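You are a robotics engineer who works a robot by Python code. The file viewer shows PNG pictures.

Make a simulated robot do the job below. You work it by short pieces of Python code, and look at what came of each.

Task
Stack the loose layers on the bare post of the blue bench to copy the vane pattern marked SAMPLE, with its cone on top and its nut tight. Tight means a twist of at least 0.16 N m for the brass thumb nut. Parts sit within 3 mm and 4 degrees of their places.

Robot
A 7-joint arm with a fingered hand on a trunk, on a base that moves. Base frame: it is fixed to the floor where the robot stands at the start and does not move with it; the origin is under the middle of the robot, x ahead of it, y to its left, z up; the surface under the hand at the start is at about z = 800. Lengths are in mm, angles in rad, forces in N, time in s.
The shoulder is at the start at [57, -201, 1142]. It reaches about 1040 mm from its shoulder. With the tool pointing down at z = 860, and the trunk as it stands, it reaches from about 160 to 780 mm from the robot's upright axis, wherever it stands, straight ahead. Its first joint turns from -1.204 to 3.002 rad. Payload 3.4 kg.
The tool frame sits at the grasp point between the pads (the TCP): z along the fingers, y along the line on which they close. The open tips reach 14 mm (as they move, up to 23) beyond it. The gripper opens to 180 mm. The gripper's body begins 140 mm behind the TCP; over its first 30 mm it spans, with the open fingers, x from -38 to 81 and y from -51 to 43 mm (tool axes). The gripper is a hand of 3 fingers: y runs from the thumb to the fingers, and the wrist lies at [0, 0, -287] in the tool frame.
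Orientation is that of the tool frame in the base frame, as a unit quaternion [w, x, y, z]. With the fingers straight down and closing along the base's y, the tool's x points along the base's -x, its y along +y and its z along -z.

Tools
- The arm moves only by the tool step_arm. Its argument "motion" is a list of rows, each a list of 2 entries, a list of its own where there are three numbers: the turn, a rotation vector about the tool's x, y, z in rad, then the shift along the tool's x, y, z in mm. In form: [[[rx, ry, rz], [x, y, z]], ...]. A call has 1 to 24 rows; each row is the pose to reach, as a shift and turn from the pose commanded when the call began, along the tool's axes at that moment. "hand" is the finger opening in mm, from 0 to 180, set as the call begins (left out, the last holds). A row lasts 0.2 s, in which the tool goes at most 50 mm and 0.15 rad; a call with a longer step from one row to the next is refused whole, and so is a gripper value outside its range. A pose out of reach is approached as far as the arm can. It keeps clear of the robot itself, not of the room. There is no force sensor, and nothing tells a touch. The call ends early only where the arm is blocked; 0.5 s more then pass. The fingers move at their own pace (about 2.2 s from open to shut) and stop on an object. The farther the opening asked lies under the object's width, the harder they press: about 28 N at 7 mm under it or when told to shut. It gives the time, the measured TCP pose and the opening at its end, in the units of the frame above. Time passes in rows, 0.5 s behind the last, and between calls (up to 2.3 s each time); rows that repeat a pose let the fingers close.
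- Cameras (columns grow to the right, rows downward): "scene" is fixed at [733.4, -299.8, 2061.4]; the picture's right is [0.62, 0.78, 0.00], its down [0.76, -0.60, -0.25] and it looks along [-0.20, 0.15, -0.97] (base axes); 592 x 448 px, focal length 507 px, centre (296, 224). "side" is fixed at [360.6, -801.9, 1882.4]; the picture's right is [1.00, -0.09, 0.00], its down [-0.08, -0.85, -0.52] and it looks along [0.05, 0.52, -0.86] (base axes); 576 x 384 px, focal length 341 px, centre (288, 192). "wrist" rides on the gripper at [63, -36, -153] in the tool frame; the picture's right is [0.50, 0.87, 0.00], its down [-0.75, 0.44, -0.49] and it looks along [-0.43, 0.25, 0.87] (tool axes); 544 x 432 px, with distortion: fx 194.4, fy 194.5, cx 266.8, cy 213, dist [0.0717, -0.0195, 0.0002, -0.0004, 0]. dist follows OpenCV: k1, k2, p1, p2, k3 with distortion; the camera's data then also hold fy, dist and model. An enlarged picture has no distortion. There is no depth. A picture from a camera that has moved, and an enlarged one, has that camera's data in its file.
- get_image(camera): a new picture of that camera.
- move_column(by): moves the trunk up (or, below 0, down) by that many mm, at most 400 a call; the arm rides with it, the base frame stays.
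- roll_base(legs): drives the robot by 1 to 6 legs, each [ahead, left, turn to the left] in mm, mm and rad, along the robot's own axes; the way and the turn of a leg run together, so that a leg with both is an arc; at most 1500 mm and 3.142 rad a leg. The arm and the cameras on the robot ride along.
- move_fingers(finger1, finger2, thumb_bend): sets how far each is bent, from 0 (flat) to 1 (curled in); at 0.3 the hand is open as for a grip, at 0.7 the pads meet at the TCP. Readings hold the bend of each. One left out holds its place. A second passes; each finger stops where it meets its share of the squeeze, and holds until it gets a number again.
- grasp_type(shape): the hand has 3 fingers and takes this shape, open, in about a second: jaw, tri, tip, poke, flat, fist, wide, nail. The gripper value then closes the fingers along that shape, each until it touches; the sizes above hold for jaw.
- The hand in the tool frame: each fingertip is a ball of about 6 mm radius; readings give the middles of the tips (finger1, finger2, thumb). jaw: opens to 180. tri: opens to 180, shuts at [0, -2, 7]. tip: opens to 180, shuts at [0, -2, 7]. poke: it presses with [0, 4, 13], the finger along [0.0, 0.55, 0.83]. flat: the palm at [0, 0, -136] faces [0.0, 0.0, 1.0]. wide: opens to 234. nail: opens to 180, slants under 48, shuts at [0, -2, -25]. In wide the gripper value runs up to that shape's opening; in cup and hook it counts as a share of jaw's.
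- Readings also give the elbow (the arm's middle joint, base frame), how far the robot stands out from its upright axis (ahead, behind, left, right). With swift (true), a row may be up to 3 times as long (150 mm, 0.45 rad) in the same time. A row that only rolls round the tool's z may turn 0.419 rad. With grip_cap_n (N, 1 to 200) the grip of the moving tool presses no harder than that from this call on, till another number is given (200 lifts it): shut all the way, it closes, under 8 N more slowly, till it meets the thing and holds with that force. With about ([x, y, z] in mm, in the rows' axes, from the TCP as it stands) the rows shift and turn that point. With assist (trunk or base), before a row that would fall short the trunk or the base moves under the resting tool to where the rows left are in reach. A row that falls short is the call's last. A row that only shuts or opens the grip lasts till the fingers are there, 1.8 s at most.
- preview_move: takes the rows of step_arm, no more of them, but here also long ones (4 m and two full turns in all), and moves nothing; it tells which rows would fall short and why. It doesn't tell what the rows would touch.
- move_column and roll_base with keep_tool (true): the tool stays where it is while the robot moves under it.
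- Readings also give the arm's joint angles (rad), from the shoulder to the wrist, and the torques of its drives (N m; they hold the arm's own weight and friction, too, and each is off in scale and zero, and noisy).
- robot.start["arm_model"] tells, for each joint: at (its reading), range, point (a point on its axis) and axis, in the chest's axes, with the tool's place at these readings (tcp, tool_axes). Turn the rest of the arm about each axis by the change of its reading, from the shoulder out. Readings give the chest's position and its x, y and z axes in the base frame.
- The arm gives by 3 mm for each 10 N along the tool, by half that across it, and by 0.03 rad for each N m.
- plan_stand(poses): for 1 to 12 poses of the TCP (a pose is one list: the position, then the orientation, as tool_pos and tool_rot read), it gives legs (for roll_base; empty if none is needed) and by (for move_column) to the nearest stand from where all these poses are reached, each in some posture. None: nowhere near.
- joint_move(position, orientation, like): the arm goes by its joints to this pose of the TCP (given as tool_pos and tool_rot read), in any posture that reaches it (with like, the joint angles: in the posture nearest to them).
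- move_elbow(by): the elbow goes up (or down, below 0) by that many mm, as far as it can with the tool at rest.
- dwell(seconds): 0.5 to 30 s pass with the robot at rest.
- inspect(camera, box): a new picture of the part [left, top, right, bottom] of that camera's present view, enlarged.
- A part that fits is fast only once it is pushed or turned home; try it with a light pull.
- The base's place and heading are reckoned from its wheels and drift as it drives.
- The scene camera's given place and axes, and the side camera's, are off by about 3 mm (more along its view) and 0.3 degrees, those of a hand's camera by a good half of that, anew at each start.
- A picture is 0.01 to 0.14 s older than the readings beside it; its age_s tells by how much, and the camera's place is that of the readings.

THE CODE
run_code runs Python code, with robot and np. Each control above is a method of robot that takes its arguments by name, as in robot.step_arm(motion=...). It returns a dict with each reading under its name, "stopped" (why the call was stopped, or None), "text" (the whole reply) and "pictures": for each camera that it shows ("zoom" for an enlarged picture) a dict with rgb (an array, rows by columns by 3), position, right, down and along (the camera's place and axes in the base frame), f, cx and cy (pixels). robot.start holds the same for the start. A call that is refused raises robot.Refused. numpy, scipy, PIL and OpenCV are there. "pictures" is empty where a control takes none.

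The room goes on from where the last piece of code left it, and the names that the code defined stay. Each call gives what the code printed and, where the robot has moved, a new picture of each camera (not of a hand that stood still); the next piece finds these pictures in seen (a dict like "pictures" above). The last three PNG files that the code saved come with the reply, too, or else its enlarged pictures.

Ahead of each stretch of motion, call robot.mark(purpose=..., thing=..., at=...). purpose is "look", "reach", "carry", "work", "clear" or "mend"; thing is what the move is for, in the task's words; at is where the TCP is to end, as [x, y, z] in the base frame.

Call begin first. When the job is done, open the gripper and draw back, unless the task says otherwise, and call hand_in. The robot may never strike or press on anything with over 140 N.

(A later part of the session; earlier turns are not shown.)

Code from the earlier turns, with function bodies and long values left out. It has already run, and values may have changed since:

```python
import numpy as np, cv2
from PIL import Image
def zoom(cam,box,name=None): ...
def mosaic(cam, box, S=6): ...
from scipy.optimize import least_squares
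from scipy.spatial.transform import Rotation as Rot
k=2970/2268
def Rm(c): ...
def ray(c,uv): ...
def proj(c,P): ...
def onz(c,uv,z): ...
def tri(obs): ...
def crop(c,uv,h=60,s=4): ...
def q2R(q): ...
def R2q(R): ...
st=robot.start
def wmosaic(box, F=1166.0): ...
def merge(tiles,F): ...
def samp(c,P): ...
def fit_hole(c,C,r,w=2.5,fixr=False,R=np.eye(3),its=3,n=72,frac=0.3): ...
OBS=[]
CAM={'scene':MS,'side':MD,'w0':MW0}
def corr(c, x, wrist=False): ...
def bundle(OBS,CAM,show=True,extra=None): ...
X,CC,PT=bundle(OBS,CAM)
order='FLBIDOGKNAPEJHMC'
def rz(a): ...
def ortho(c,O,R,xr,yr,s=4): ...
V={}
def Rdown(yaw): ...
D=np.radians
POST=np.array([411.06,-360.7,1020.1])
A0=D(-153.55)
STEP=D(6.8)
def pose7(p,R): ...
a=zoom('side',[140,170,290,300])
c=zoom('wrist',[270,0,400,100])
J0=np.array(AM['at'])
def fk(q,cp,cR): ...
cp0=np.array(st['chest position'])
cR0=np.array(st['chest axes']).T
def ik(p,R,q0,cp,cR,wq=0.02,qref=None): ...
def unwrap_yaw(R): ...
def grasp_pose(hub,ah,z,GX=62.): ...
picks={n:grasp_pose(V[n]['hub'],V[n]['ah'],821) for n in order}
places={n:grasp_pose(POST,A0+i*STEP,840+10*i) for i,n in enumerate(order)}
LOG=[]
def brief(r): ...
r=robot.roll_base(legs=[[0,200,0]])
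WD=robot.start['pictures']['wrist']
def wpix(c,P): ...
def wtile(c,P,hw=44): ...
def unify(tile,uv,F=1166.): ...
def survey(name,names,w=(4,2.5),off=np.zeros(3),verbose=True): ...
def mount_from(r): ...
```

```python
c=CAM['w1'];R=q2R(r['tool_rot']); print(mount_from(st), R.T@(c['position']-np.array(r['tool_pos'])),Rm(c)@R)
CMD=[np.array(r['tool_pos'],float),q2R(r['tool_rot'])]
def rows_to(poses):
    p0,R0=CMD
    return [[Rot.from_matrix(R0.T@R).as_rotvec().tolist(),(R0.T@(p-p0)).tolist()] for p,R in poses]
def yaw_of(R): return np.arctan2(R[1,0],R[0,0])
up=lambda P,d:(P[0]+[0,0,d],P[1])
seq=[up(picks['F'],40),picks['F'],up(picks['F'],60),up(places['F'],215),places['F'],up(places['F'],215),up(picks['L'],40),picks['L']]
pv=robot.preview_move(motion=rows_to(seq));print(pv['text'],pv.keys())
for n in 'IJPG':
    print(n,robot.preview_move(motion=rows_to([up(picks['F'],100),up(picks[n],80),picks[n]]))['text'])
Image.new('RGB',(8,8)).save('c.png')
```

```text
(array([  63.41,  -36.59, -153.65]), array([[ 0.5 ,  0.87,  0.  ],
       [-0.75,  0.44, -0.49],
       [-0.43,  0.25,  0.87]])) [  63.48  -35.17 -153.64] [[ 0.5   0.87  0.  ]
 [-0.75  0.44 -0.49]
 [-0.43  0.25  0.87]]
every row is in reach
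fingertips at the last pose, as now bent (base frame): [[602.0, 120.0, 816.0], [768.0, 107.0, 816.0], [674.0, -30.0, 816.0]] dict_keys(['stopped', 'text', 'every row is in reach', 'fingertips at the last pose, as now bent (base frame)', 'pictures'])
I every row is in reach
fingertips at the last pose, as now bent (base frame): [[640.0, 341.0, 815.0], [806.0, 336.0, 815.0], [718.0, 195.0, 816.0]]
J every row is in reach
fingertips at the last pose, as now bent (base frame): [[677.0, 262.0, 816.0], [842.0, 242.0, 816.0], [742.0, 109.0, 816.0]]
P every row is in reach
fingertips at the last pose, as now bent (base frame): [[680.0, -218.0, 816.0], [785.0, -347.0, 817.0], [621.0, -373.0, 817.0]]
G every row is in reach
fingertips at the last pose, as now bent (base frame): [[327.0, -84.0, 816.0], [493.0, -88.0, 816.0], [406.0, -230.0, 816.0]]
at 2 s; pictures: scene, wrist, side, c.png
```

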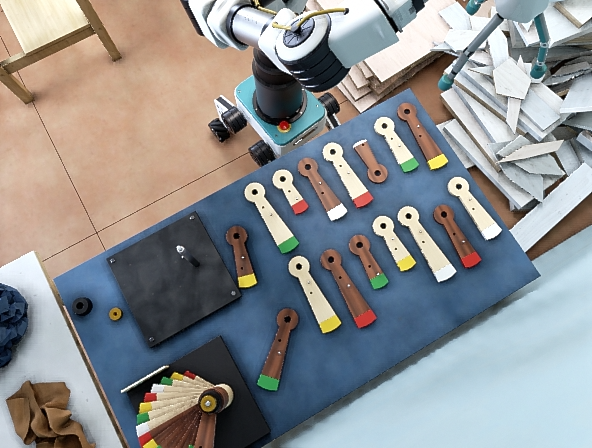

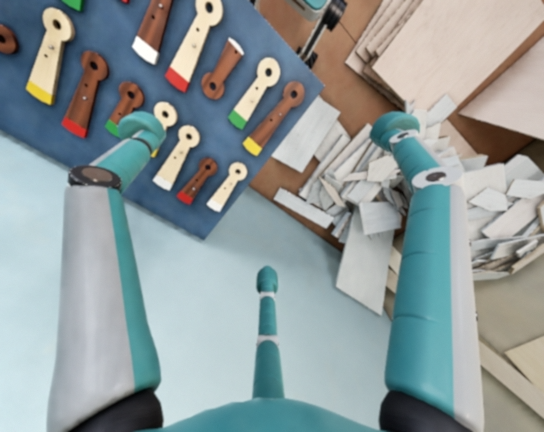

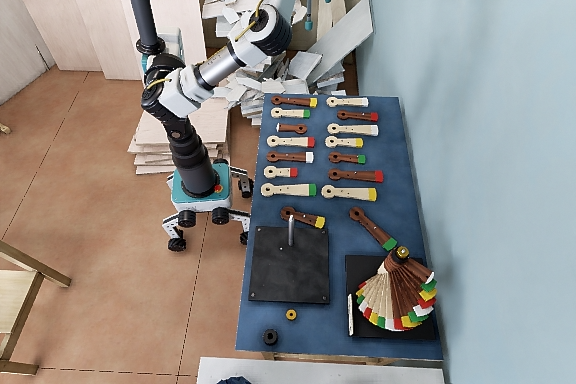

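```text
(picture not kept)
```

```python
from scipy.spatial.transform import Slerp
def path(wps,blend=60.,vmax=45.,wmax=0.14,a0=14.,a1=9.,vlim=None):
    """rows along CMD->wps with rounded corners; turn spread along each leg"""
    P=[CMD[0]]+[np.array(w[0],float) for w in wps]; Rs=[CMD[1]]+[w[1] for w in wps]
    L=[max(np.linalg.norm(P[i+1]-P[i]),np.linalg.norm(Rot.from_matrix(Rs[i].T@Rs[i+1]).as_rotvec())*100,1e-3) for i in range(len(wps))]
    S=np.r_[0,np.cumsum(L)]; sl=Slerp(S,Rot.from_matrix(Rs))
    def at(s): return np.array([np.interp(s,S,[p[j] for p in P]) for j in range(3)]),sl(np.clip(s,0,S[-1]))
    bl=blend if np.iterable(blend) else [blend]*len(wps)
    ss=np.linspace(0,S[-1],600); pts=[];rots=[]
    for s in ss:
        p,R=at(s)
        for i in range(1,len(S)-1):
            b=min(bl[i-1],L[i-1]*(0.5 if i>1 else 0.8),L[i]*(0.5 if i<len(S)-2 else 0.8))
            if b>0 and abs(s-S[i])<b:
                t=(s-S[i]+b)/(2*b); (pa,Ra),(pb,Rb),(pc,Rc)=at(S[i]-b),at(S[i]),at(S[i]+b)
                p=(1-t)**2*pa+2*t*(1-t)*pb+t*t*pc
                R=Rb*Rot.from_rotvec((1-t)**2*(Rb.inv()*Ra).as_rotvec()+t*t*(Rb.inv()*Rc).as_rotvec())
        pts.append(p);rots.append(R)
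    pts=np.array(pts); rots=Rot.concatenate(rots)
    dl=np.linalg.norm(np.diff(pts,axis=0),axis=1); da=(rots[:-1].inv()*rots[1:]).magnitude()
    ds=np.maximum(np.maximum(dl,da*vmax/wmax),1e-9); s=np.r_[0,np.cumsum(ds)]; sm=(s[1:]+s[:-1])/2
    v=np.minimum(np.minimum(vmax,np.sqrt(2*a0*sm)),np.sqrt(2*a1*(s[-1]-sm)))
    if vlim: v=np.minimum(v,[vlim(p) for p in pts[1:]])
    T=np.r_[0,np.cumsum(ds/v)]; n=max(1,int(np.ceil(T[-1])))
    idx=np.interp(np.arange(1,n+1)*T[-1]/n,T,np.arange(len(T)))
    sl2=Slerp(np.arange(len(T)),rots)
    return [(np.array([np.interp(i,np.arange(len(T)),pts[:,j]) for j in range(3)]),sl2(i).as_matrix()) for i in idx]
LAST={}
def run(poses,hand=None,show=True,**kw):
    global LAST
    for i in range(0,len(poses),24):
        ch=poses[i:i+24]; args=dict(motion=rows_to(ch),**kw)
        if hand is not None and i==0: args['hand']=float(hand)
        r=robot.step_arm(**args); CMD[0],CMD[1]=ch[-1][0].copy(),ch[-1][1].copy(); LAST=r
        if r['stopped']: break
    if show:
        brief(r); R=q2R(r['tool_rot'])
        print('   rows',len(poses),'meas-cmd',np.array(r['tool_pos'])-CMD[0],np.round(Rot.from_matrix(R@CMD[1].T).as_rotvec(),4).tolist())
    LOG[-1]['cmd']=(CMD[0].copy(),CMD[1].copy())
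    if r['stopped']: print(r['text'])
    return r
tgt=(picks['F'][0]+[-2.5,-1,45],picks['F'][1])
rows=path([up(tgt,70),tgt],blend=55)
print(len(rows))
r=run(rows,hand=62)
print(r['text'])
```

```text
16
t 6.6 stop None pos [422.1, -58.5, 867.5] yaw 177.02 z-axis [-0.0002, -0.006] w 61.0 tips [[31.5, 18.6, 6.8], [-31.8, 19.6, 7.8], [-0.6, -36.0, 6.7]]
   q [1.901, 1.229, -1.747, 2.484, 1.621, -1.536, -0.272] tq [13.58, -2.0, 8.86, 0.04, -0.86, -0.21, -0.01] elbow [213.7, -357.7, 1168.4] chest [38.9, 190.7, 1144.9] base [-3.5, 197.9, -0.003]
   rows 16 meas-cmd [-0.7  -0.64  1.5 ] [-0.006, 0.0001, -0.0029]
t: 6.6
tool_pos: [422.1, -58.5, 867.5]
tool_rot: [0.0, 0.026, 1.0, -0.003]
width: 61.0
shape: jaw
bend: [0.56, 0.56, 0.56]
fingertips: [[31.5, 18.6, 6.8], [-31.8, 19.6, 7.8], [-0.6, -36.0, 6.7]]
joint angles: [1.901, 1.229, -1.747, 2.484, 1.621, -1.536, -0.272]
joint torques: [13.58, -2.0, 8.86, 0.04, -0.86, -0.21, -0.01]
elbow: [213.7, -357.7, 1168.4]
joints allow a turn about the tool's z of: [3.142, -2.618]
trunk travel left (down, up): [-250.0, 292.0]
robot x, y, heading: [-3.5, 197.9, -0.003]
stands out: [496.0, 261.0, 262.0, 626.0]
chest position: [38.9, 190.7, 1144.9]
chest axes: [[0.9922, 0.0011, -0.1248], [-0.0005, 1.0, 0.005], [0.1248, -0.0049, 0.9922]]
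at 7 s; pictures: scene, wrist, side
```

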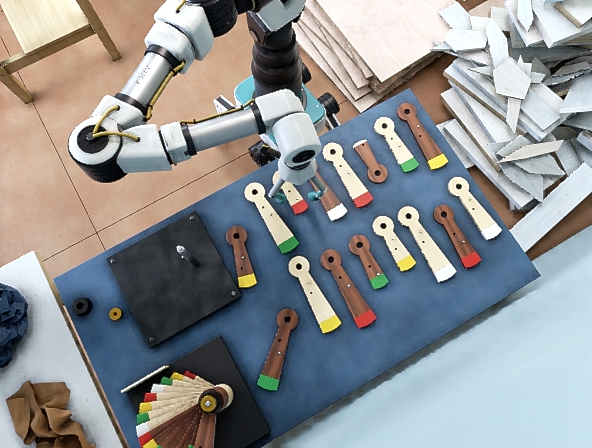

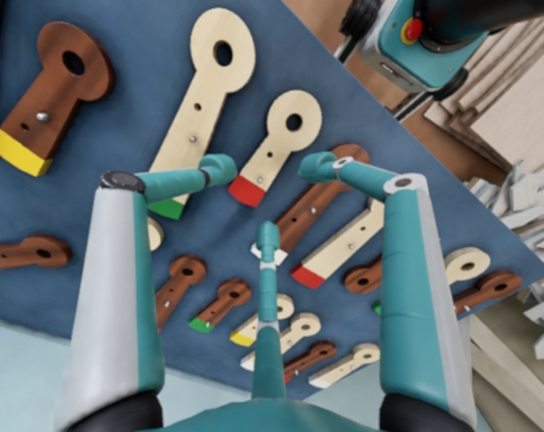

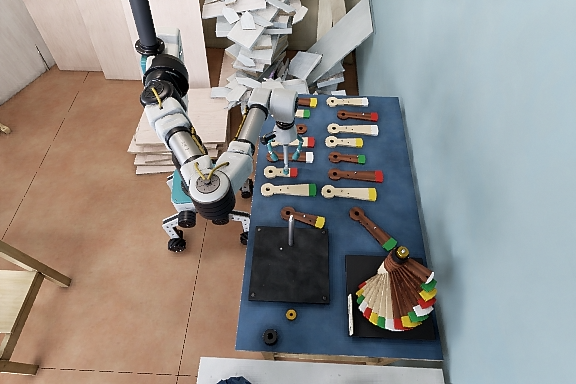

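```python
o=survey('w2',order,w=(5,2),off=np.array([-2.,-1,0]))
c=CAM['w2'];R=q2R(r['tool_rot']); print( R.T@(c['position']-np.array(r['tool_pos'])),np.round(Rm(c)@R,4).tolist())
for i in range(3):
    g=robot.get_image(camera='wrist'); c=g['pictures']['wrist']; print(c['position'],np.round(c['along'],4).tolist(),g.get('tool_pos'),g['text'])
def pnp(name,obs=None,cam=None):
    obs=obs or [o for o in OBS if o[0]==name]; cam=cam or CAM[name]
    P=np.array([PT[o[1]] for o in obs]);uv=np.array([o[2] for o in obs])
    s=least_squares(lambda x:(proj(corr(cam,x),P)-uv).ravel(),np.zeros(6),loss='soft_l1',f_scale=0.5,x_scale='jac')
    c2=corr(cam,s.x)
    print(name,'n',len(obs),'dpos',c2['position']-cam['position'],'cam axes',s.x[:3],np.round(s.x[3:],4).tolist(),'rot(base)',np.round(Rot.from_matrix(Rm(c2).T@Rm(corr(cam,np.zeros(6)))).as_rotvec(),4).tolist(),'rms',np.sqrt(np.mean(s.fun**2)).round(2))
    return c2
for w in ('w0','w1','w2'): pnp(w)
def blank(): Image.new('RGB',(8,8)).save('c.png')
blank()
```

```text
Fhub [-0.94 -3.55] 8.31 | Fhole [-0.98 -3.8 ] 3.24 | Bhub [ 0.91 -4.88] 8.29 | Ihub [ 0.7  -6.22] 8.29 | Ihole [ 0.66 -6.6 ] 3.24 | Dhole [-0.12 -4.23] 3.26 | Ghub [-1.41 -3.45] 8.35 | Ghole [-1.41 -3.76] 3.29 | Khub [ 0.17 -5.56] 8.31 | Nhub [-0.96 -5.04] 8.31 | Nhole [-0.87 -5.53] 3.2 | Ahub [ 1.34 -5.28] 8.27 | Phub [-1.59 -5.85] 8.25 | Phole [-1.45 -6.33] 3.23 | Ehole [-0.57 -4.24] 3.29 | Jhub [ 0.75 -5.89] 8.28 | Jhole [ 0.53 -6.17] 3.24 | Hhub [-2.04 -3.96] 8.4 | Hhole [-2.07 -4.68] 3.26 | Mhub [-0.61 -5.27] 8.29 | Mhole [-0.5  -5.65] 3.18 | Chub [ 0.21 -4.86] 8.3 | 
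[  63.27  -37.36 -153.39] [[0.4997, 0.8661, 0.001], [-0.7532, 0.4352, -0.4932], [-0.4276, 0.2457, 0.8699]]
[ 357.   -91.6 1021.1] [0.4397, 0.2179, -0.8713] None taken
[ 357.   -91.6 1021.1] [0.4397, 0.2179, -0.8713] None taken
[ 357.   -91.6 1021.1] [0.4397, 0.2179, -0.8713] None taken
w0 n 28 dpos [ 0.94  0.59 -0.29] cam axes [0.04 0.82 0.8 ] [0.001, -0.0024, 0.0004] rot(base) [0.0021, 0.0, 0.0015] rms 0.08
w1 n 22 dpos [2.05 2.27 0.63] cam axes [0.94 2.84 0.88] [0.0008, -0.0039, 0.0037] rot(base) [0.0018, 0.0001, 0.0051] rms 0.13
w2 n 22 dpos [ 2.18  3.69 -0.19] cam axes [2.3  3.06 1.93] [0.0005, -0.0064, 0.0049] rot(base) [0.003, 0.0011, 0.0075] rms 0.19
at 7 s; pictures: c.png
```

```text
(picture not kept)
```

```python
MP=np.array([63.4,-36.6,-153.5])
az=D(150); el=np.arctan2(0.4922,0.8705)
al=np.array([np.cos(az)*np.sin(el),np.sin(az)*np.sin(el),np.cos(el)]); ri=np.array([0.5,np.sqrt(3)/2,0]); MR=np.array([ri,np.cross(al,ri),al])  # camera axes in tool axes
print(np.round(MR,4))
def tool_from_cam(c):
    R=Rm(c).T@MR
    return c['position']-R@MP,R
def cam_from_tool(p,R):
    A=MR@R.T; return dict(position=p+R@MP,right=A[0],down=A[1],along=A[2])
c2=pnp('w2'); pW,RW=tool_from_cam(c2); print(pW,np.degrees(yaw_of(RW)),np.round(RW[:,2],4).tolist())
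def fixed_zoom(cam,P,hw):
    base=robot.start['pictures'][cam]; uv=proj(base,P); H,W=base['rgb'].shape[:2]; hh=hw*H/W
    l=int(np.clip(uv[0]-hw,0,W-2*hw)); t=int(np.clip(uv[1]-hh,0,H-2*hh))
    p=robot.inspect(camera=cam,box=[l,t,l+int(2*hw),t+int(2*hh)])['pictures']['zoom']
    return corr(p,X[0:6] if cam=='scene' else X[6:12])
def with_pose(tile,c):
    d=dict(tile); d.update({k_:c[k_] for k_ in ('position','right','down','along')}); return d
tipsT=[np.array([36.4*np.cos(a_),36.4*np.sin(a_),7.1]) for a_ in D([30,150,270])]
ims=[]
cnom=robot.get_image(camera='wrist')['pictures']['wrist']
for cam in ('scene','side','wrist'):
    row=[]
    for T in tipsT:
        P=pW+RW@T
        p=fixed_zoom(cam,P,45) if cam!='wrist' else with_pose(wtile(c2,P),c2)
        u=proj(p,P); d=(P-p['position'])@p['along']; rad=6*p['f']/d
        S=440/(rad*7); M=np.array([[S,0,220-S*(u[0]-.5)],[0,S,220-S*(u[1]-.5)]])
        im=cv2.warpAffine(p['rgb'],M,(440,440),flags=cv2.INTER_CUBIC)
        cv2.circle(im,(220,220),int(rad*S),(255,0,0),1)
        u2=(proj(p,P+[0,0,10])-u)*S+220; cv2.line(im,(220,220),(int(u2[0]),int(u2[1])),(255,255,0),1)
        row.append(im)
    ims.append(np.hstack(row))
Image.fromarray(np.vstack(ims)).save('c.png')
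```

```text
[[ 0.5   0.87  0.  ]
 [-0.75  0.44 -0.49]
 [-0.43  0.25  0.87]]
w2 n 22 dpos [ 2.18  3.69 -0.19] cam axes [2.3  3.06 1.93] [0.0005, -0.0064, 0.0049] rot(base) [0.003, 0.0011, 0.0075] rms 0.19
[424.2  -54.7  867.31] 177.43206056560646 [0.0003, -0.0034, -1.0]
at 7 s; pictures: c.png
```

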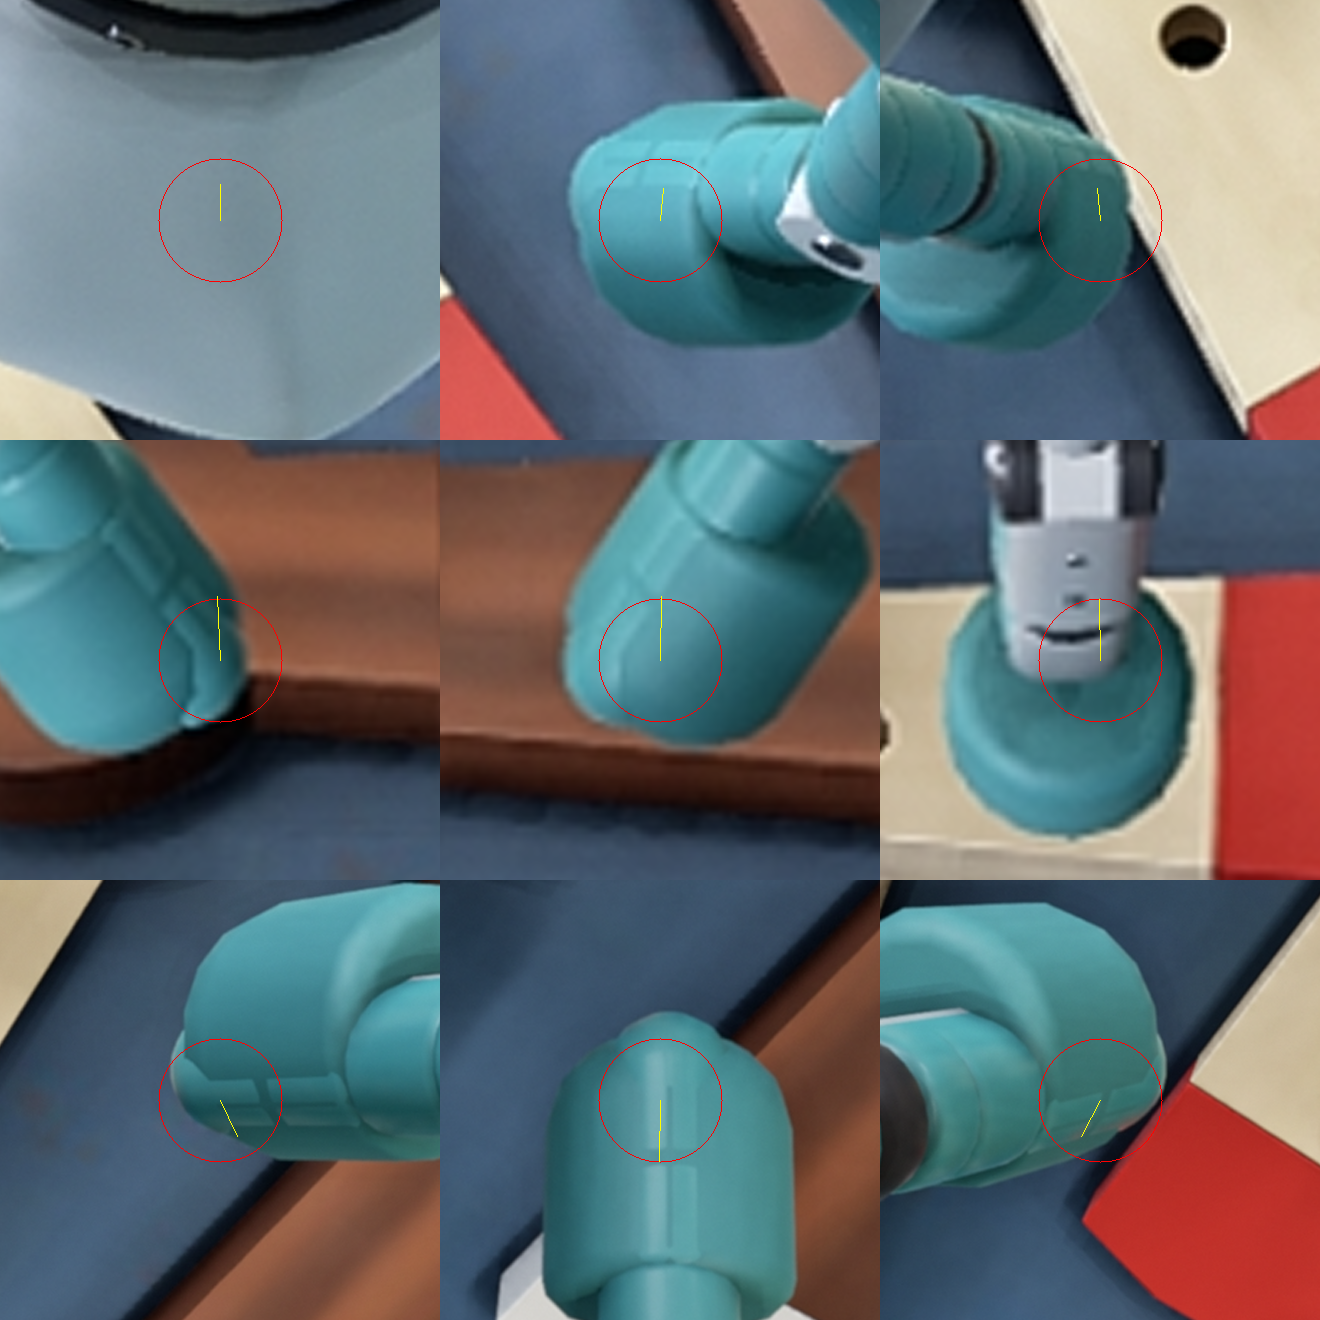

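```python
MP=np.array([59.9,-35.6,-152.3])
MR0=MR.copy()
MR=MR0@Rot.from_rotvec([0.002,0,0]).as_matrix()
pW,RW=tool_from_cam(c2); print(pW,np.round(RW[:,2],4).tolist())
if abs(RW[1,2]+0.0054)>0.001:
    MR=MR0@Rot.from_rotvec([-0.002,0,0]).as_matrix()
p_keep=np.array([420.7,-55.5,868.5]); RW=Rm(c2).T@MR; MP=RW.T@(c2['position']-p_keep)
pW,RW=tool_from_cam(c2); print(pW,np.round(RW[:,2],4).tolist(),MP)
ACT=[pW,RW]
def W2C(p,R,act=None):
    act=act or ACT
    return CMD[0]+(np.array(p)-act[0]), R@act[1].T@CMD[1]
NV=[3]
def locate(names,guess=None,w=(3,2),verbose=True):
    """true tool pose in the map frame, from the holes seen by the hand camera"""
    name='w%d'%NV[0]; NV[0]+=1
    c=robot.get_image(camera='wrist')['pictures']['wrist']
    g=cam_from_tool(*guess); obs=[]
    base=dict(position=c['position'],right=c['right'],down=c['down'],along=c['along'],f=1166.,cx=0.,cy=0.)
    for n in names:
        sh=np.zeros(3)
        for nm,r0,w0 in (('hub',8.33,w[0]),('hole',3.25,w[1])):
            P=PT[n+nm]+sh; t=wtile(g,P)
            if t is None: continue
            o=fit_hole(with_pose(t,g),P,r0,w0,its=4)
            if o and o['inl']>0.75 and abs(o['r']-r0)<0.3:
                obs.append((name,n+nm,unify(t,o['uv']),o['inl']))
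                if nm=='hub': sh=o['C']-PT[n+nm]
    cam=with_pose(base,g)
    P=np.array([PT[o[1]] for o in obs]);uv=np.array([o[2] for o in obs])
    s=least_squares(lambda x:np.r_[(proj(corr(cam,x),P)-uv).ravel()/0.4,x[:3]/3,x[3:]/0.008],np.zeros(6),loss='soft_l1',x_scale='jac')
    c2=corr(cam,s.x); p,R=tool_from_cam(c2)
    CAM[name]=base; OBS.extend(obs)
    if verbose: print('locate',name,[o[1] for o in obs],'rms px %.2f'%(0.4*np.sqrt(np.mean(s.fun[:-6]**2))),'\n   tool',p,'yaw %.2f'%np.degrees(yaw_of(R)),'z',np.round(R[:2,2],4).tolist(),'vs guess',p-guess[0],np.round(Rot.from_matrix(R@guess[1].T).as_rotvec(),4).tolist())
    ACT[0],ACT[1]=p,R
    return p,R
ZG=815.5
gF=grasp_pose(PT['Fhub'],V['F']['ah'],ZG); print(gF[0])
g=up(gF,3.5)
robot.mark(purpose='reach',thing='first layer (short light vane with red tip)',at=[float(v) for v in W2C(*gF)[0]])
rows=path([W2C(*up(g,22)),W2C(*g)],blend=15,vmax=20,a1=4)
r=run(rows)
locate('FGEHONM',g); blank()
```

```text
[420.65 -55.85 868.45] [0.0002, -0.0054, -1.0]
[420.7 -55.5 868.5] [0.0002, -0.0054, -1.0] [  59.94  -35.95 -152.24]
[425.3  -56.86 815.5 ]
t 8.2 stop None pos [427.6, -60.2, 818.4] yaw 177.14 z-axis [0.0041, 0.0039] w 61.0 tips [[31.5, 18.6, 6.8], [-31.8, 19.6, 7.8], [-0.6, -36.0, 6.7]]
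   q [1.789, 1.227, -1.801, 2.468, 1.473, -1.459, -0.276] tq [13.01, 0.32, 8.42, 1.59, -1.03, -0.01, 0.03] elbow [216.1, -356.7, 1152.4] chest [38.9, 190.7, 1144.9] base [-3.5, 198.0, -0.003]
   rows 6 meas-cmd [ 0.19 -0.99  1.9 ] [-0.0015, -0.0043, 0.0033]
locate w3 ['Fhub', 'Fhole', 'Ghub', 'Ghole', 'Ehole', 'Nhub', 'Mhub', 'Mhole'] rms px 0.22 
   tool [425.79 -55.7  820.46] yaw 177.44 z [0.005, 0.0019] vs guess [0.48 1.15 1.46] [0.0019, -0.005, 0.0044]
at 8 s; pictures: scene, wrist, side, c.png
```

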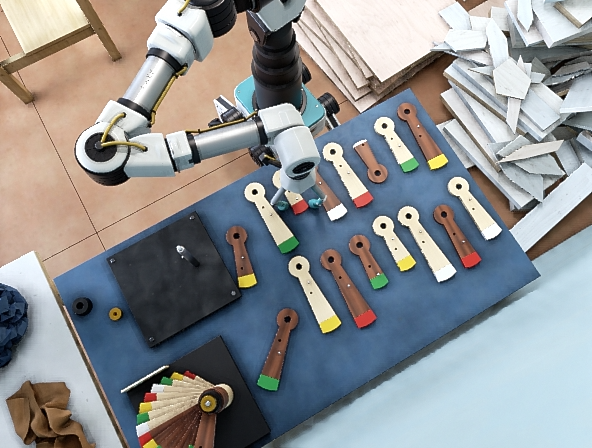

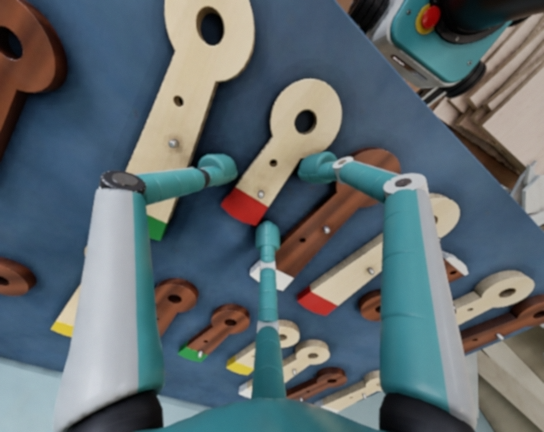

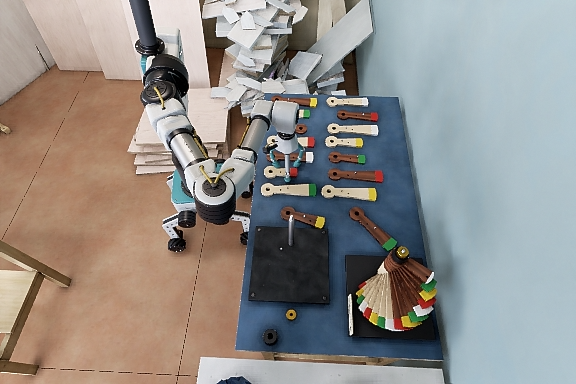

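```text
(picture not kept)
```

```python
a_=W2C(*gF)
r=run([( (CMD[0]+a_[0])/2,a_[1]),a_])
locate('FGEHONM',gF)
t=wtile(cam_from_tool(*ACT),ACT[0]+[0,0,-5],hw=70)
s_=fixed_zoom('side',ACT[0],40)
Image.fromarray(np.hstack([t['rgb'][:384],s_['rgb']])).resize((1680,576)).save('c.png')
```

```text
t 9.2 stop None pos [427.0, -60.5, 813.7] yaw 176.68 z-axis [-0.0039, 0.0021] w 61.0 tips [[31.5, 18.6, 6.8], [-31.8, 19.6, 7.8], [-0.6, -36.0, 6.7]]
   q [1.78, 1.225, -1.805, 2.457, 1.475, -1.456, -0.278] tq [12.25, 0.55, 7.81, 1.58, -0.88, -0.14, -0.02] elbow [218.2, -354.5, 1150.3] chest [38.7, 190.8, 1145.0] base [-3.5, 198.0, -0.003]
   rows 2 meas-cmd [ 0.07 -0.13  2.16] [-0.0014, -0.0012, -0.0002]
locate w4 ['Fhub', 'Fhole', 'Ghub', 'Ghole', 'Ehole', 'Nhub', 'Mhub', 'Mhole'] rms px 0.16 
   tool [425.25 -57.23 816.24] yaw 177.05 z [-0.0053, 0.0009] vs guess [-0.06 -0.37  0.74] [0.0009, 0.0053, -0.0025]
at 9 s; pictures: scene, wrist, side, c.png
```

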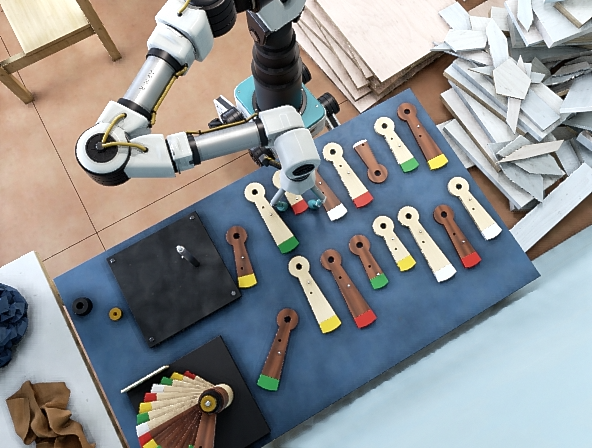

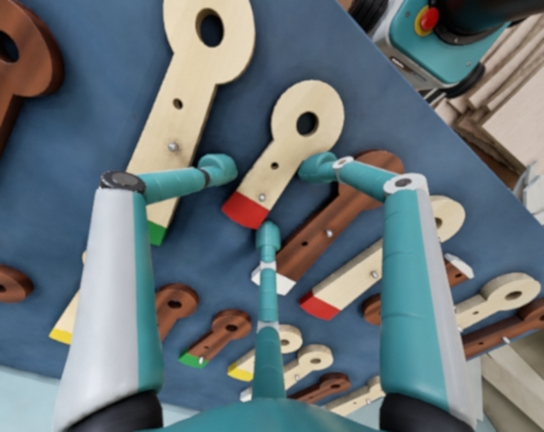

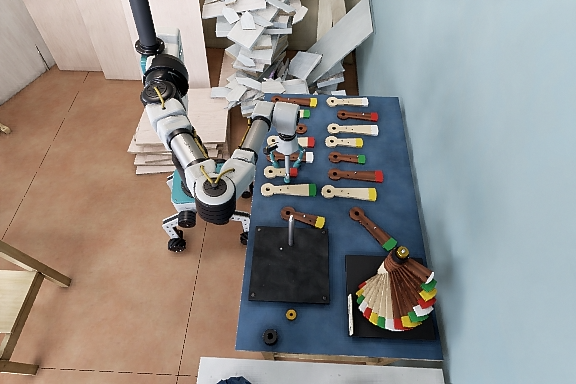

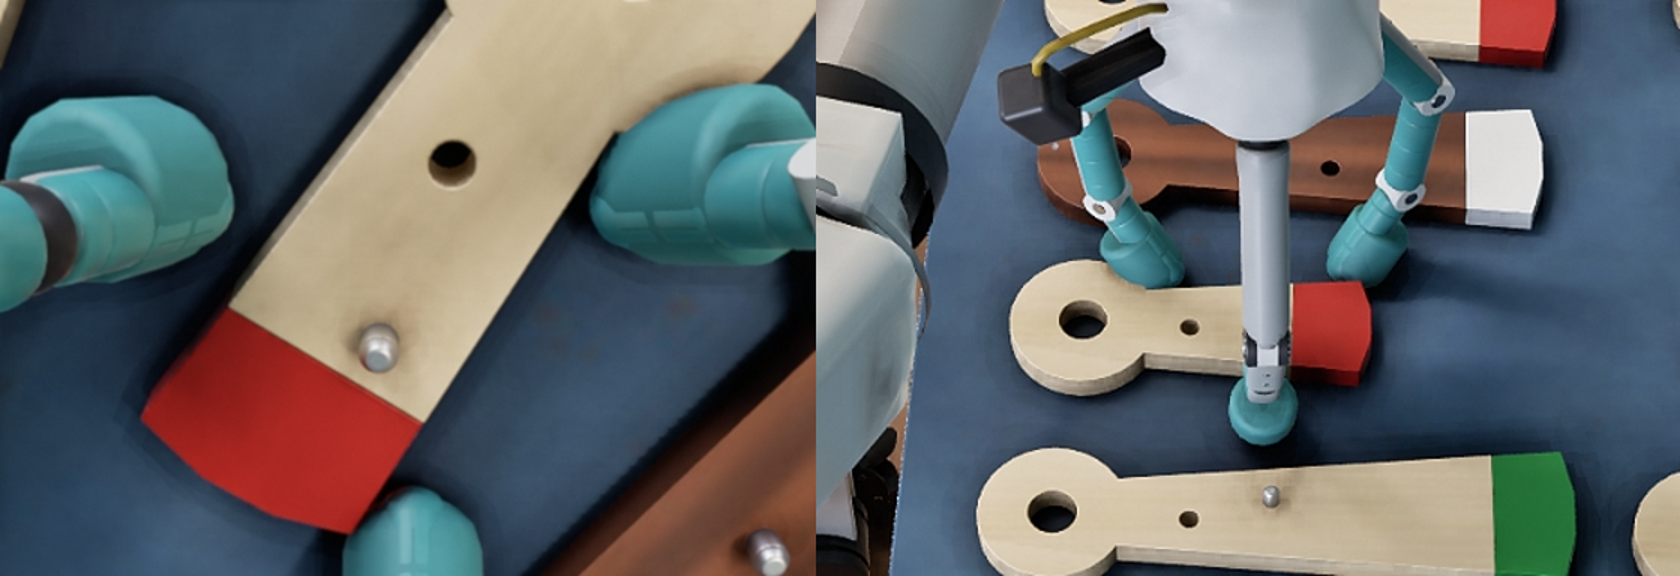

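```python
r=run([(CMD[0].copy(),CMD[1].copy())],hand=36)
print(r['bend'])
locate('GEHONM',tuple(ACT))
def inhand(n,guess,act=None,verbose=True,w=(3,2),zfree=True):
    """pose of the held vane (hole frame) in the tool frame; guess=(hub in tool, angle of hole axis in tool)"""
    camT=cam_from_tool(np.zeros(3),np.eye(3))
    hub,ang=np.array(guess[0],float),guess[1]
    rh=V[n]['rh']
    t1=with_pose(wtile(camT,hub+0.12*rh*np.array([np.cos(ang),np.sin(ang),0])),camT)
    o1=fit_hole(t1,hub,8.33,w[0],its=4)
    Ph=o1['C']+rh*np.array([np.cos(ang),np.sin(ang),0])
    t2=with_pose(wtile(camT,Ph),camT)
    o2=fit_hole(t2,Ph,3.25,w[1],its=4)
    d=o2['C']-o1['C']
    s=rh/np.linalg.norm(d); cp_=camT['position']
    s1=RHUB/o1['r']
    hub2=cp_+(o1['C']-cp_)*s
    if verbose: print('inhand',n,'hub',hub2,'ang %.2f'%np.degrees(np.arctan2(d[1],d[0])),'scale %.4f (by hub r %.4f)'%(s,s1),'r',round(o1['r'],3),round(o2['r'],3),'inl',o1['inl'],o2['inl'])
    return dict(hub=hub2,ang=np.arctan2(d[1],d[0]),t1=t1,t2=t2,o1=o1,o2=o2)
RHUB=8.33
zt=ACT[0][2]-811.68
print('expected z in tool',zt)
ih=inhand('F',([62,-2.9,zt],np.pi+D(7.7)))
Image.fromarray(np.hstack([ih['t1']['rgb'],ih['t2']['rgb']])).save('c.png')
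```

```text
t 10.1 stop None pos [426.9, -60.8, 813.6] yaw 176.68 z-axis [-0.006, 0.0002] w 41.1 tips [[20.0, 13.6, 5.4], [-21.0, 13.8, 7.5], [-0.1, -28.5, 6.5]]
   q [1.782, 1.223, -1.805, 2.457, 1.475, -1.459, -0.278] tq [12.32, -0.26, 7.9, 1.6, -0.8, 0.09, 0.04] elbow [218.2, -354.5, 1150.3] chest [38.8, 190.9, 1144.9] base [-3.5, 198.0, -0.003]
   rows 1 meas-cmd [-0.03 -0.43  2.06] [-0.0033, 0.0008, -0.0002]
[0.62, 0.62, 0.6]
locate w5 ['Ghub', 'Ghole', 'Ehole', 'Nhub', 'Mhub', 'Mhole'] rms px 0.17 
   tool [425.22 -57.41 816.23] yaw 177.04 z [-0.0065, -0.0005] vs guess [-0.03 -0.18 -0.01] [-0.0014, 0.0012, -0.0001]
expected z in tool 4.5509242204391285
inhand F hub [61.38 -2.8   4.71] ang -171.78 scale 1.0010 (by hub r 0.9992) r 8.337 3.255 inl 1.0 0.9583333333333334
at 10 s; pictures: scene, wrist, side, c.png
```

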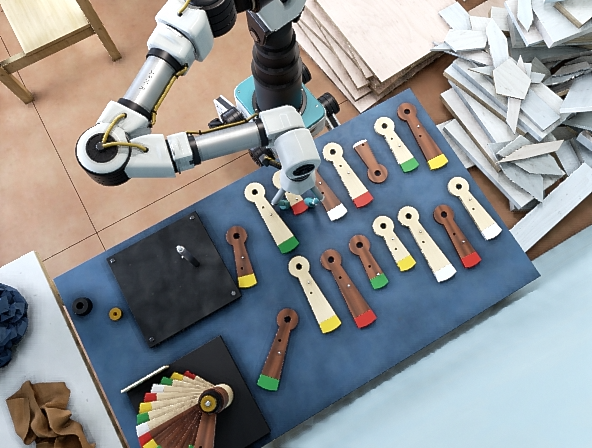

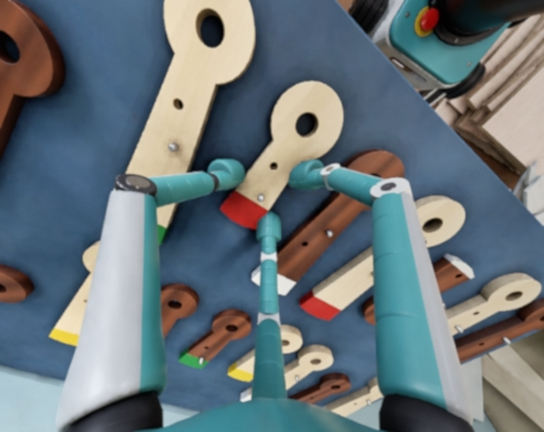

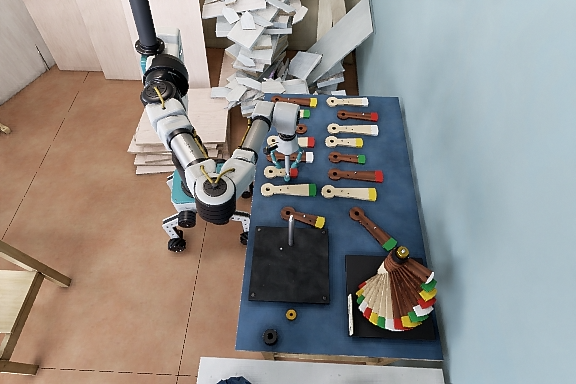

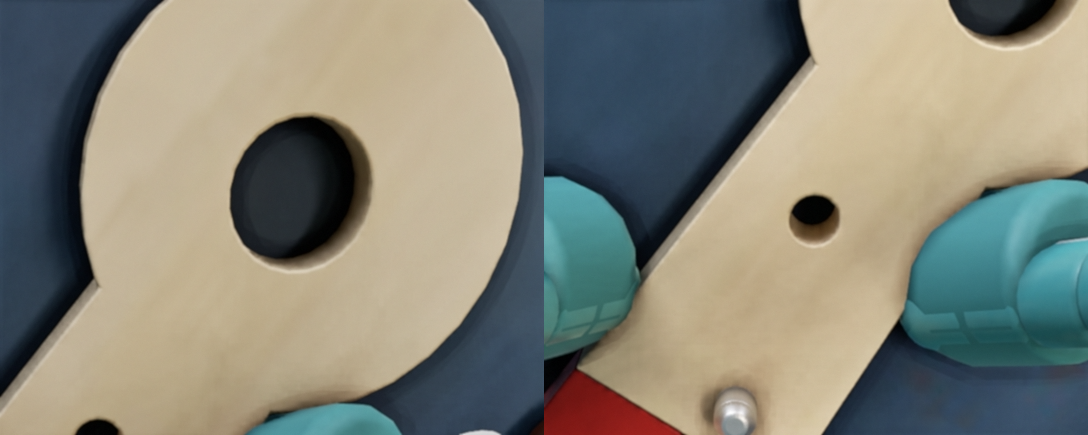

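```python
TH=0.005
def W2Cfar(p,R):
    return CMD[0]+rz(-TH)@(np.array(p)-ACT[0]), Rdown(yaw_of(R)+yaw_of(CMD[1])-yaw_of(ACT[1]))
def place_pose(ih,ah,ztop,post=None):
    """tool pose (map frame) that sets the held vane's hub on the post, hole axis at ah, top face at ztop"""
    post=POST if post is None else post
    R=Rdown(ah+ih['ang'])   # direction in base = yaw - angle in tool
    p=np.array([post[0],post[1],ztop])-R@ih['hub']
    return p,R
def ypath(wps,**kw): return path(wps,**kw)
def withyaw(p,yaw): return (np.array(p,float),Rdown(yaw))
def wrap(a): return (a+np.pi)%(2*np.pi)-np.pi
def carry_rows(tgt,lift=35,over=14,dyaw=None):
    p0=CMD[0]; y0=yaw_of(CMD[1]); p1=tgt[0]; dy=wrap(yaw_of(tgt[1])-y0) if dyaw is None else dyaw
    d=p1[:2]-p0[:2]; L=np.linalg.norm(d)
    f=max(0.25,1-190/L) if L>200 else 0.25
    mid=np.r_[p0[:2]+d*f,p1[2]+over]
    wps=[(p0+[0,0,lift+35],Rdown(y0)),withyaw(mid,y0+dy*0.6),(p1+[0,0,over],tgt[1]),tgt]
    return path(wps,blend=[40,70,over*0.8])
hov=place_pose(ih,A0,POST[2]+18)
tg=W2Cfar(*hov); print(hov[0],np.degrees(yaw_of(hov[1])))
rows=carry_rows(tg,over=8)
for p,R in rows: print(p,round(np.degrees(yaw_of(R))),end=' ')
print(); print(robot.preview_move(motion=rows_to(rows))['text'])
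robot.mark(purpose='carry',thing='first layer (short light vane with red tip)',at=[float(v) for v in W2Cfar(*place_pose(ih,A0,830))[0]])
r=run(rows)
ih2=inhand('F',(ih['hub'],ih['ang']))
Image.fromarray(np.hstack([ih2['t1']['rgb'],ih2['t2']['rgb']])).save('c.png')
```

```text
[ 362.17 -397.92 1042.81] 34.67241229724138
[426.93 -60.37 819.91] 177 [426.93 -60.37 841.93] 177 [425.78 -66.39 876.85] 173 [423.07 -80.62 902.52] 165 [420.35 -94.89 918.55] 157 [ 417.64 -109.16  933.84] 150 [ 414.92 -123.44  949.14] 142 [ 412.2  -137.71  964.44] 134 [ 409.49 -151.98  979.74] 126 [ 406.77 -166.25  995.03] 118 [ 403.92 -181.22 1009.42] 110 [ 400.78 -197.74 1021.8 ] 102 [ 397.31 -215.97 1031.94] 94 [ 393.47 -236.11 1039.59] 86 [ 389.23 -258.41 1044.44] 78 [ 384.52 -283.15 1046.12] 70 [ 379.57 -309.17 1046.12] 62 [ 374.61 -335.19 1046.12] 54 [ 370.08 -359.03 1046.12] 47 [ 366.52 -377.74 1046.12] 41 [ 363.94 -391.29 1046.12] 37 [ 362.34 -399.68 1043.6 ] 35 [ 362.17 -400.56 1038.12] 34 
would fall short: row 15, 16, 17, 18, 19, 20, 21, 22, 23 (row 15: joint 1, 6 at its end (1 is at the shoulder); short by 5.0 mm and 0.017 rad; another posture of the arm reaches the last pose; with assist the robot looks for a place from which the rows are in reach)
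fingertips at the last pose, as now bent (base frame): [[385.0, -400.0, 1034.0], [352.0, -423.0, 1033.0], [345.0, -376.0, 1033.0]]
t 15.5 stop None pos [390.3, -252.6, 1045.7] yaw 80.18 z-axis [-0.0015, -0.0013] w 35.7 tips [[19.3, 10.7, 6.9], [-20.4, 14.1, 6.9], [0.2, -25.5, 6.5]]
   q [2.281, 1.539, -1.567, 2.199, 1.957, -2.032, 0.92] tq [9.26, -9.31, 8.74, -1.61, -0.8, -0.18, 0.02] elbow [94.3, -387.0, 1168.8] chest [39.3, 189.5, 1145.5] base [-3.5, 198.0, -0.003]
   rows 23 meas-cmd [ 28.13 147.96   7.58] [-0.0006, 0.002, 0.8003]
Traceback (most recent call last):
  File "code24", line 27, in <module>
    ih2=inhand('F',(ih['hub'],ih['ang']))
  File "code23", line 11, in inhand
    Ph=o1['C']+rh*np.array([np.cos(ang),np.sin(ang),0])
       ~~^^^^^
TypeError: 'NoneType' object is not subscriptable
at 16 s; pictures: scene, wrist, side, 250_zoom.png
```

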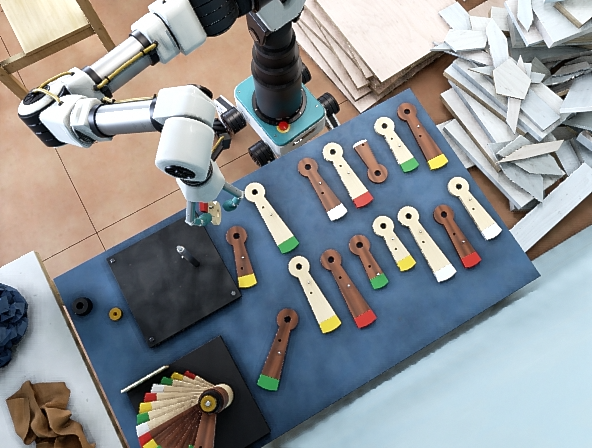

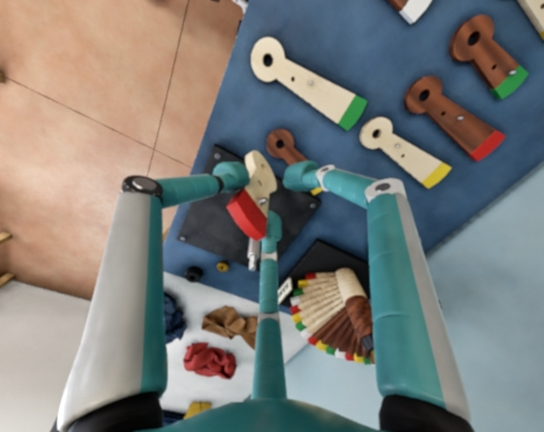

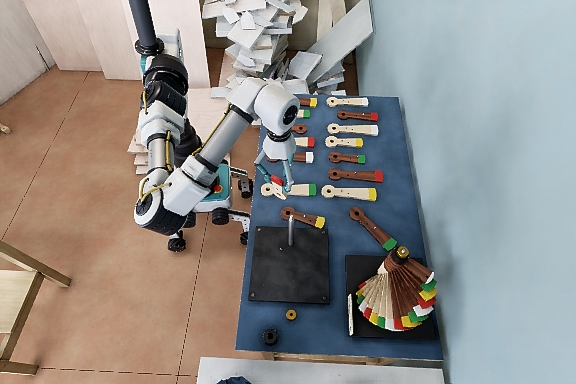

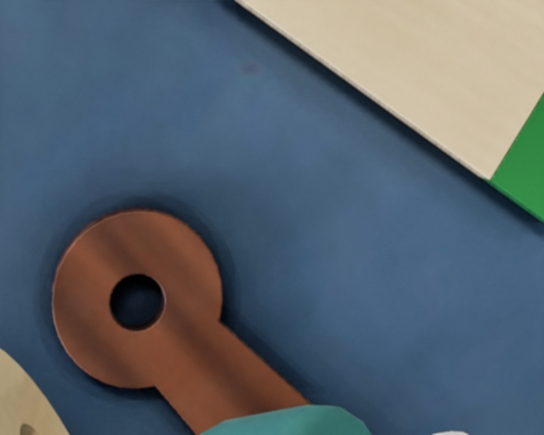

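```python
print(r['text'])
camT=cam_from_tool(np.zeros(3),np.eye(3))
t=wtile(camT,np.array([0,0,10.]),hw=70)
P=np.array(r['tool_pos'])
s1=fixed_zoom('side',P+[0,0,-10],32); s2=fixed_zoom('scene',P+[0,0,-10],36)
Image.fromarray(np.hstack([t['rgb'][:384],s1['rgb'],s2['rgb'][32:416]])).save('c.png')
```

```text
t: 15.5
tool_pos: [390.3, -252.6, 1045.7]
tool_rot: [0.0, 0.765, 0.644, -0.001]
width: 35.7
shape: jaw
bend: [0.63, 0.62, 0.62]
fingertips: [[19.3, 10.7, 6.9], [-20.4, 14.1, 6.9], [0.2, -25.5, 6.5]]
joint angles: [2.281, 1.539, -1.567, 2.199, 1.957, -2.032, 0.92]
joint torques: [9.26, -9.31, 8.74, -1.61, -0.8, -0.18, 0.02]
elbow: [94.3, -387.0, 1168.8]
out of reach, approached as far as the arm can: row 15 (row 15: joint 1, 6 at its end (1 is at the shoulder); short by 6.0 mm and 0.035 rad)
joints allow a turn about the tool's z of: [0.0, 0.0]
trunk travel left (down, up): [-252.0, 291.0]
robot x, y, heading: [-3.5, 198.0, -0.003]
stands out: [442.0, 261.0, 262.0, 664.0]
chest position: [39.3, 189.5, 1145.5]
chest axes: [[0.9923, 0.0012, -0.1237], [-0.0005, 1.0, 0.006], [0.1237, -0.0059, 0.9923]]
at 16 s; pictures: c.png
```

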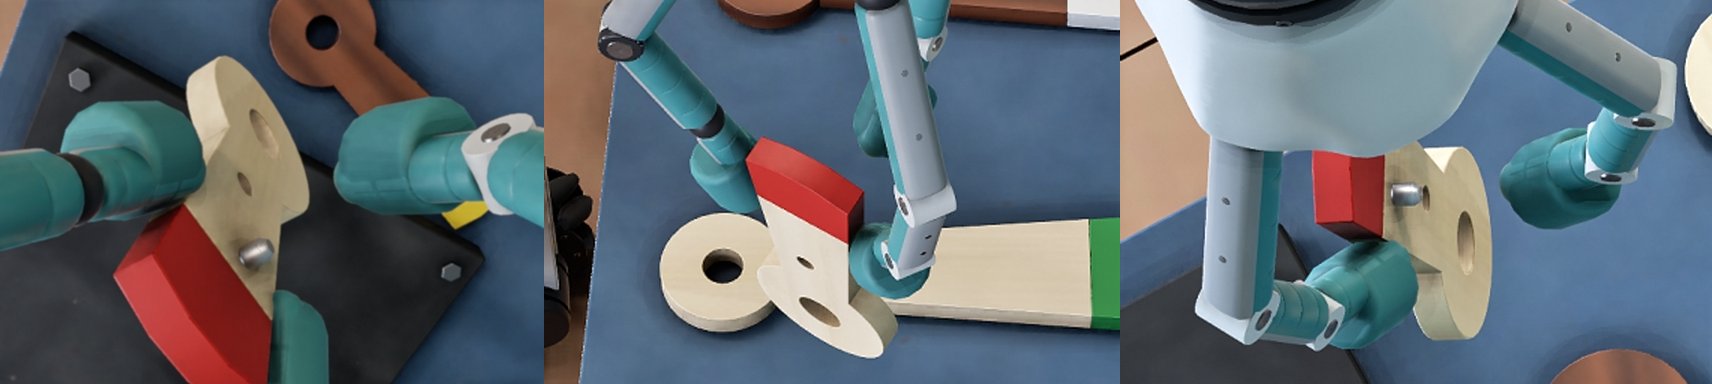

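```python
tA=with_pose(wtile(camT,np.array([-2,-8,12.]),hw=56),camT)
g0=(np.array(r['tool_pos'])+[-0.5,3.3,2.5],q2R(r['tool_rot']))
CMD[0],CMD[1]=np.array(r['tool_pos'],float),q2R(r['tool_rot'])
locate('GONML',g0,w=(5,2.5))
tS=fixed_zoom('side',P+[0,0,-20],24); tC=fixed_zoom('scene',P+[0,0,-15],24)
Image.fromarray(cv2.resize(tA['rgb'],None,fx=2,fy=2,interpolation=cv2.INTER_CUBIC)).save('a.png')
Image.fromarray(cv2.resize(tS['rgb'],None,fx=2,fy=2,interpolation=cv2.INTER_CUBIC)).save('b.png')
Image.fromarray(cv2.resize(tC['rgb'],None,fx=2,fy=2,interpolation=cv2.INTER_CUBIC)).save('c.png')
```

```text
locate w6 ['Ghub', 'Ghole', 'Ohub', 'Ohole', 'Nhub', 'Nhole', 'Mhub', 'Mhole'] rms px 0.18 
   tool [ 389.53 -249.81 1046.77] yaw 80.56 z [-0.0022, -0.0013] vs guess [-0.27 -0.51 -1.43] [-0.0, 0.0006, 0.0065]
at 16 s; pictures: a.png, b.png, c.png
```

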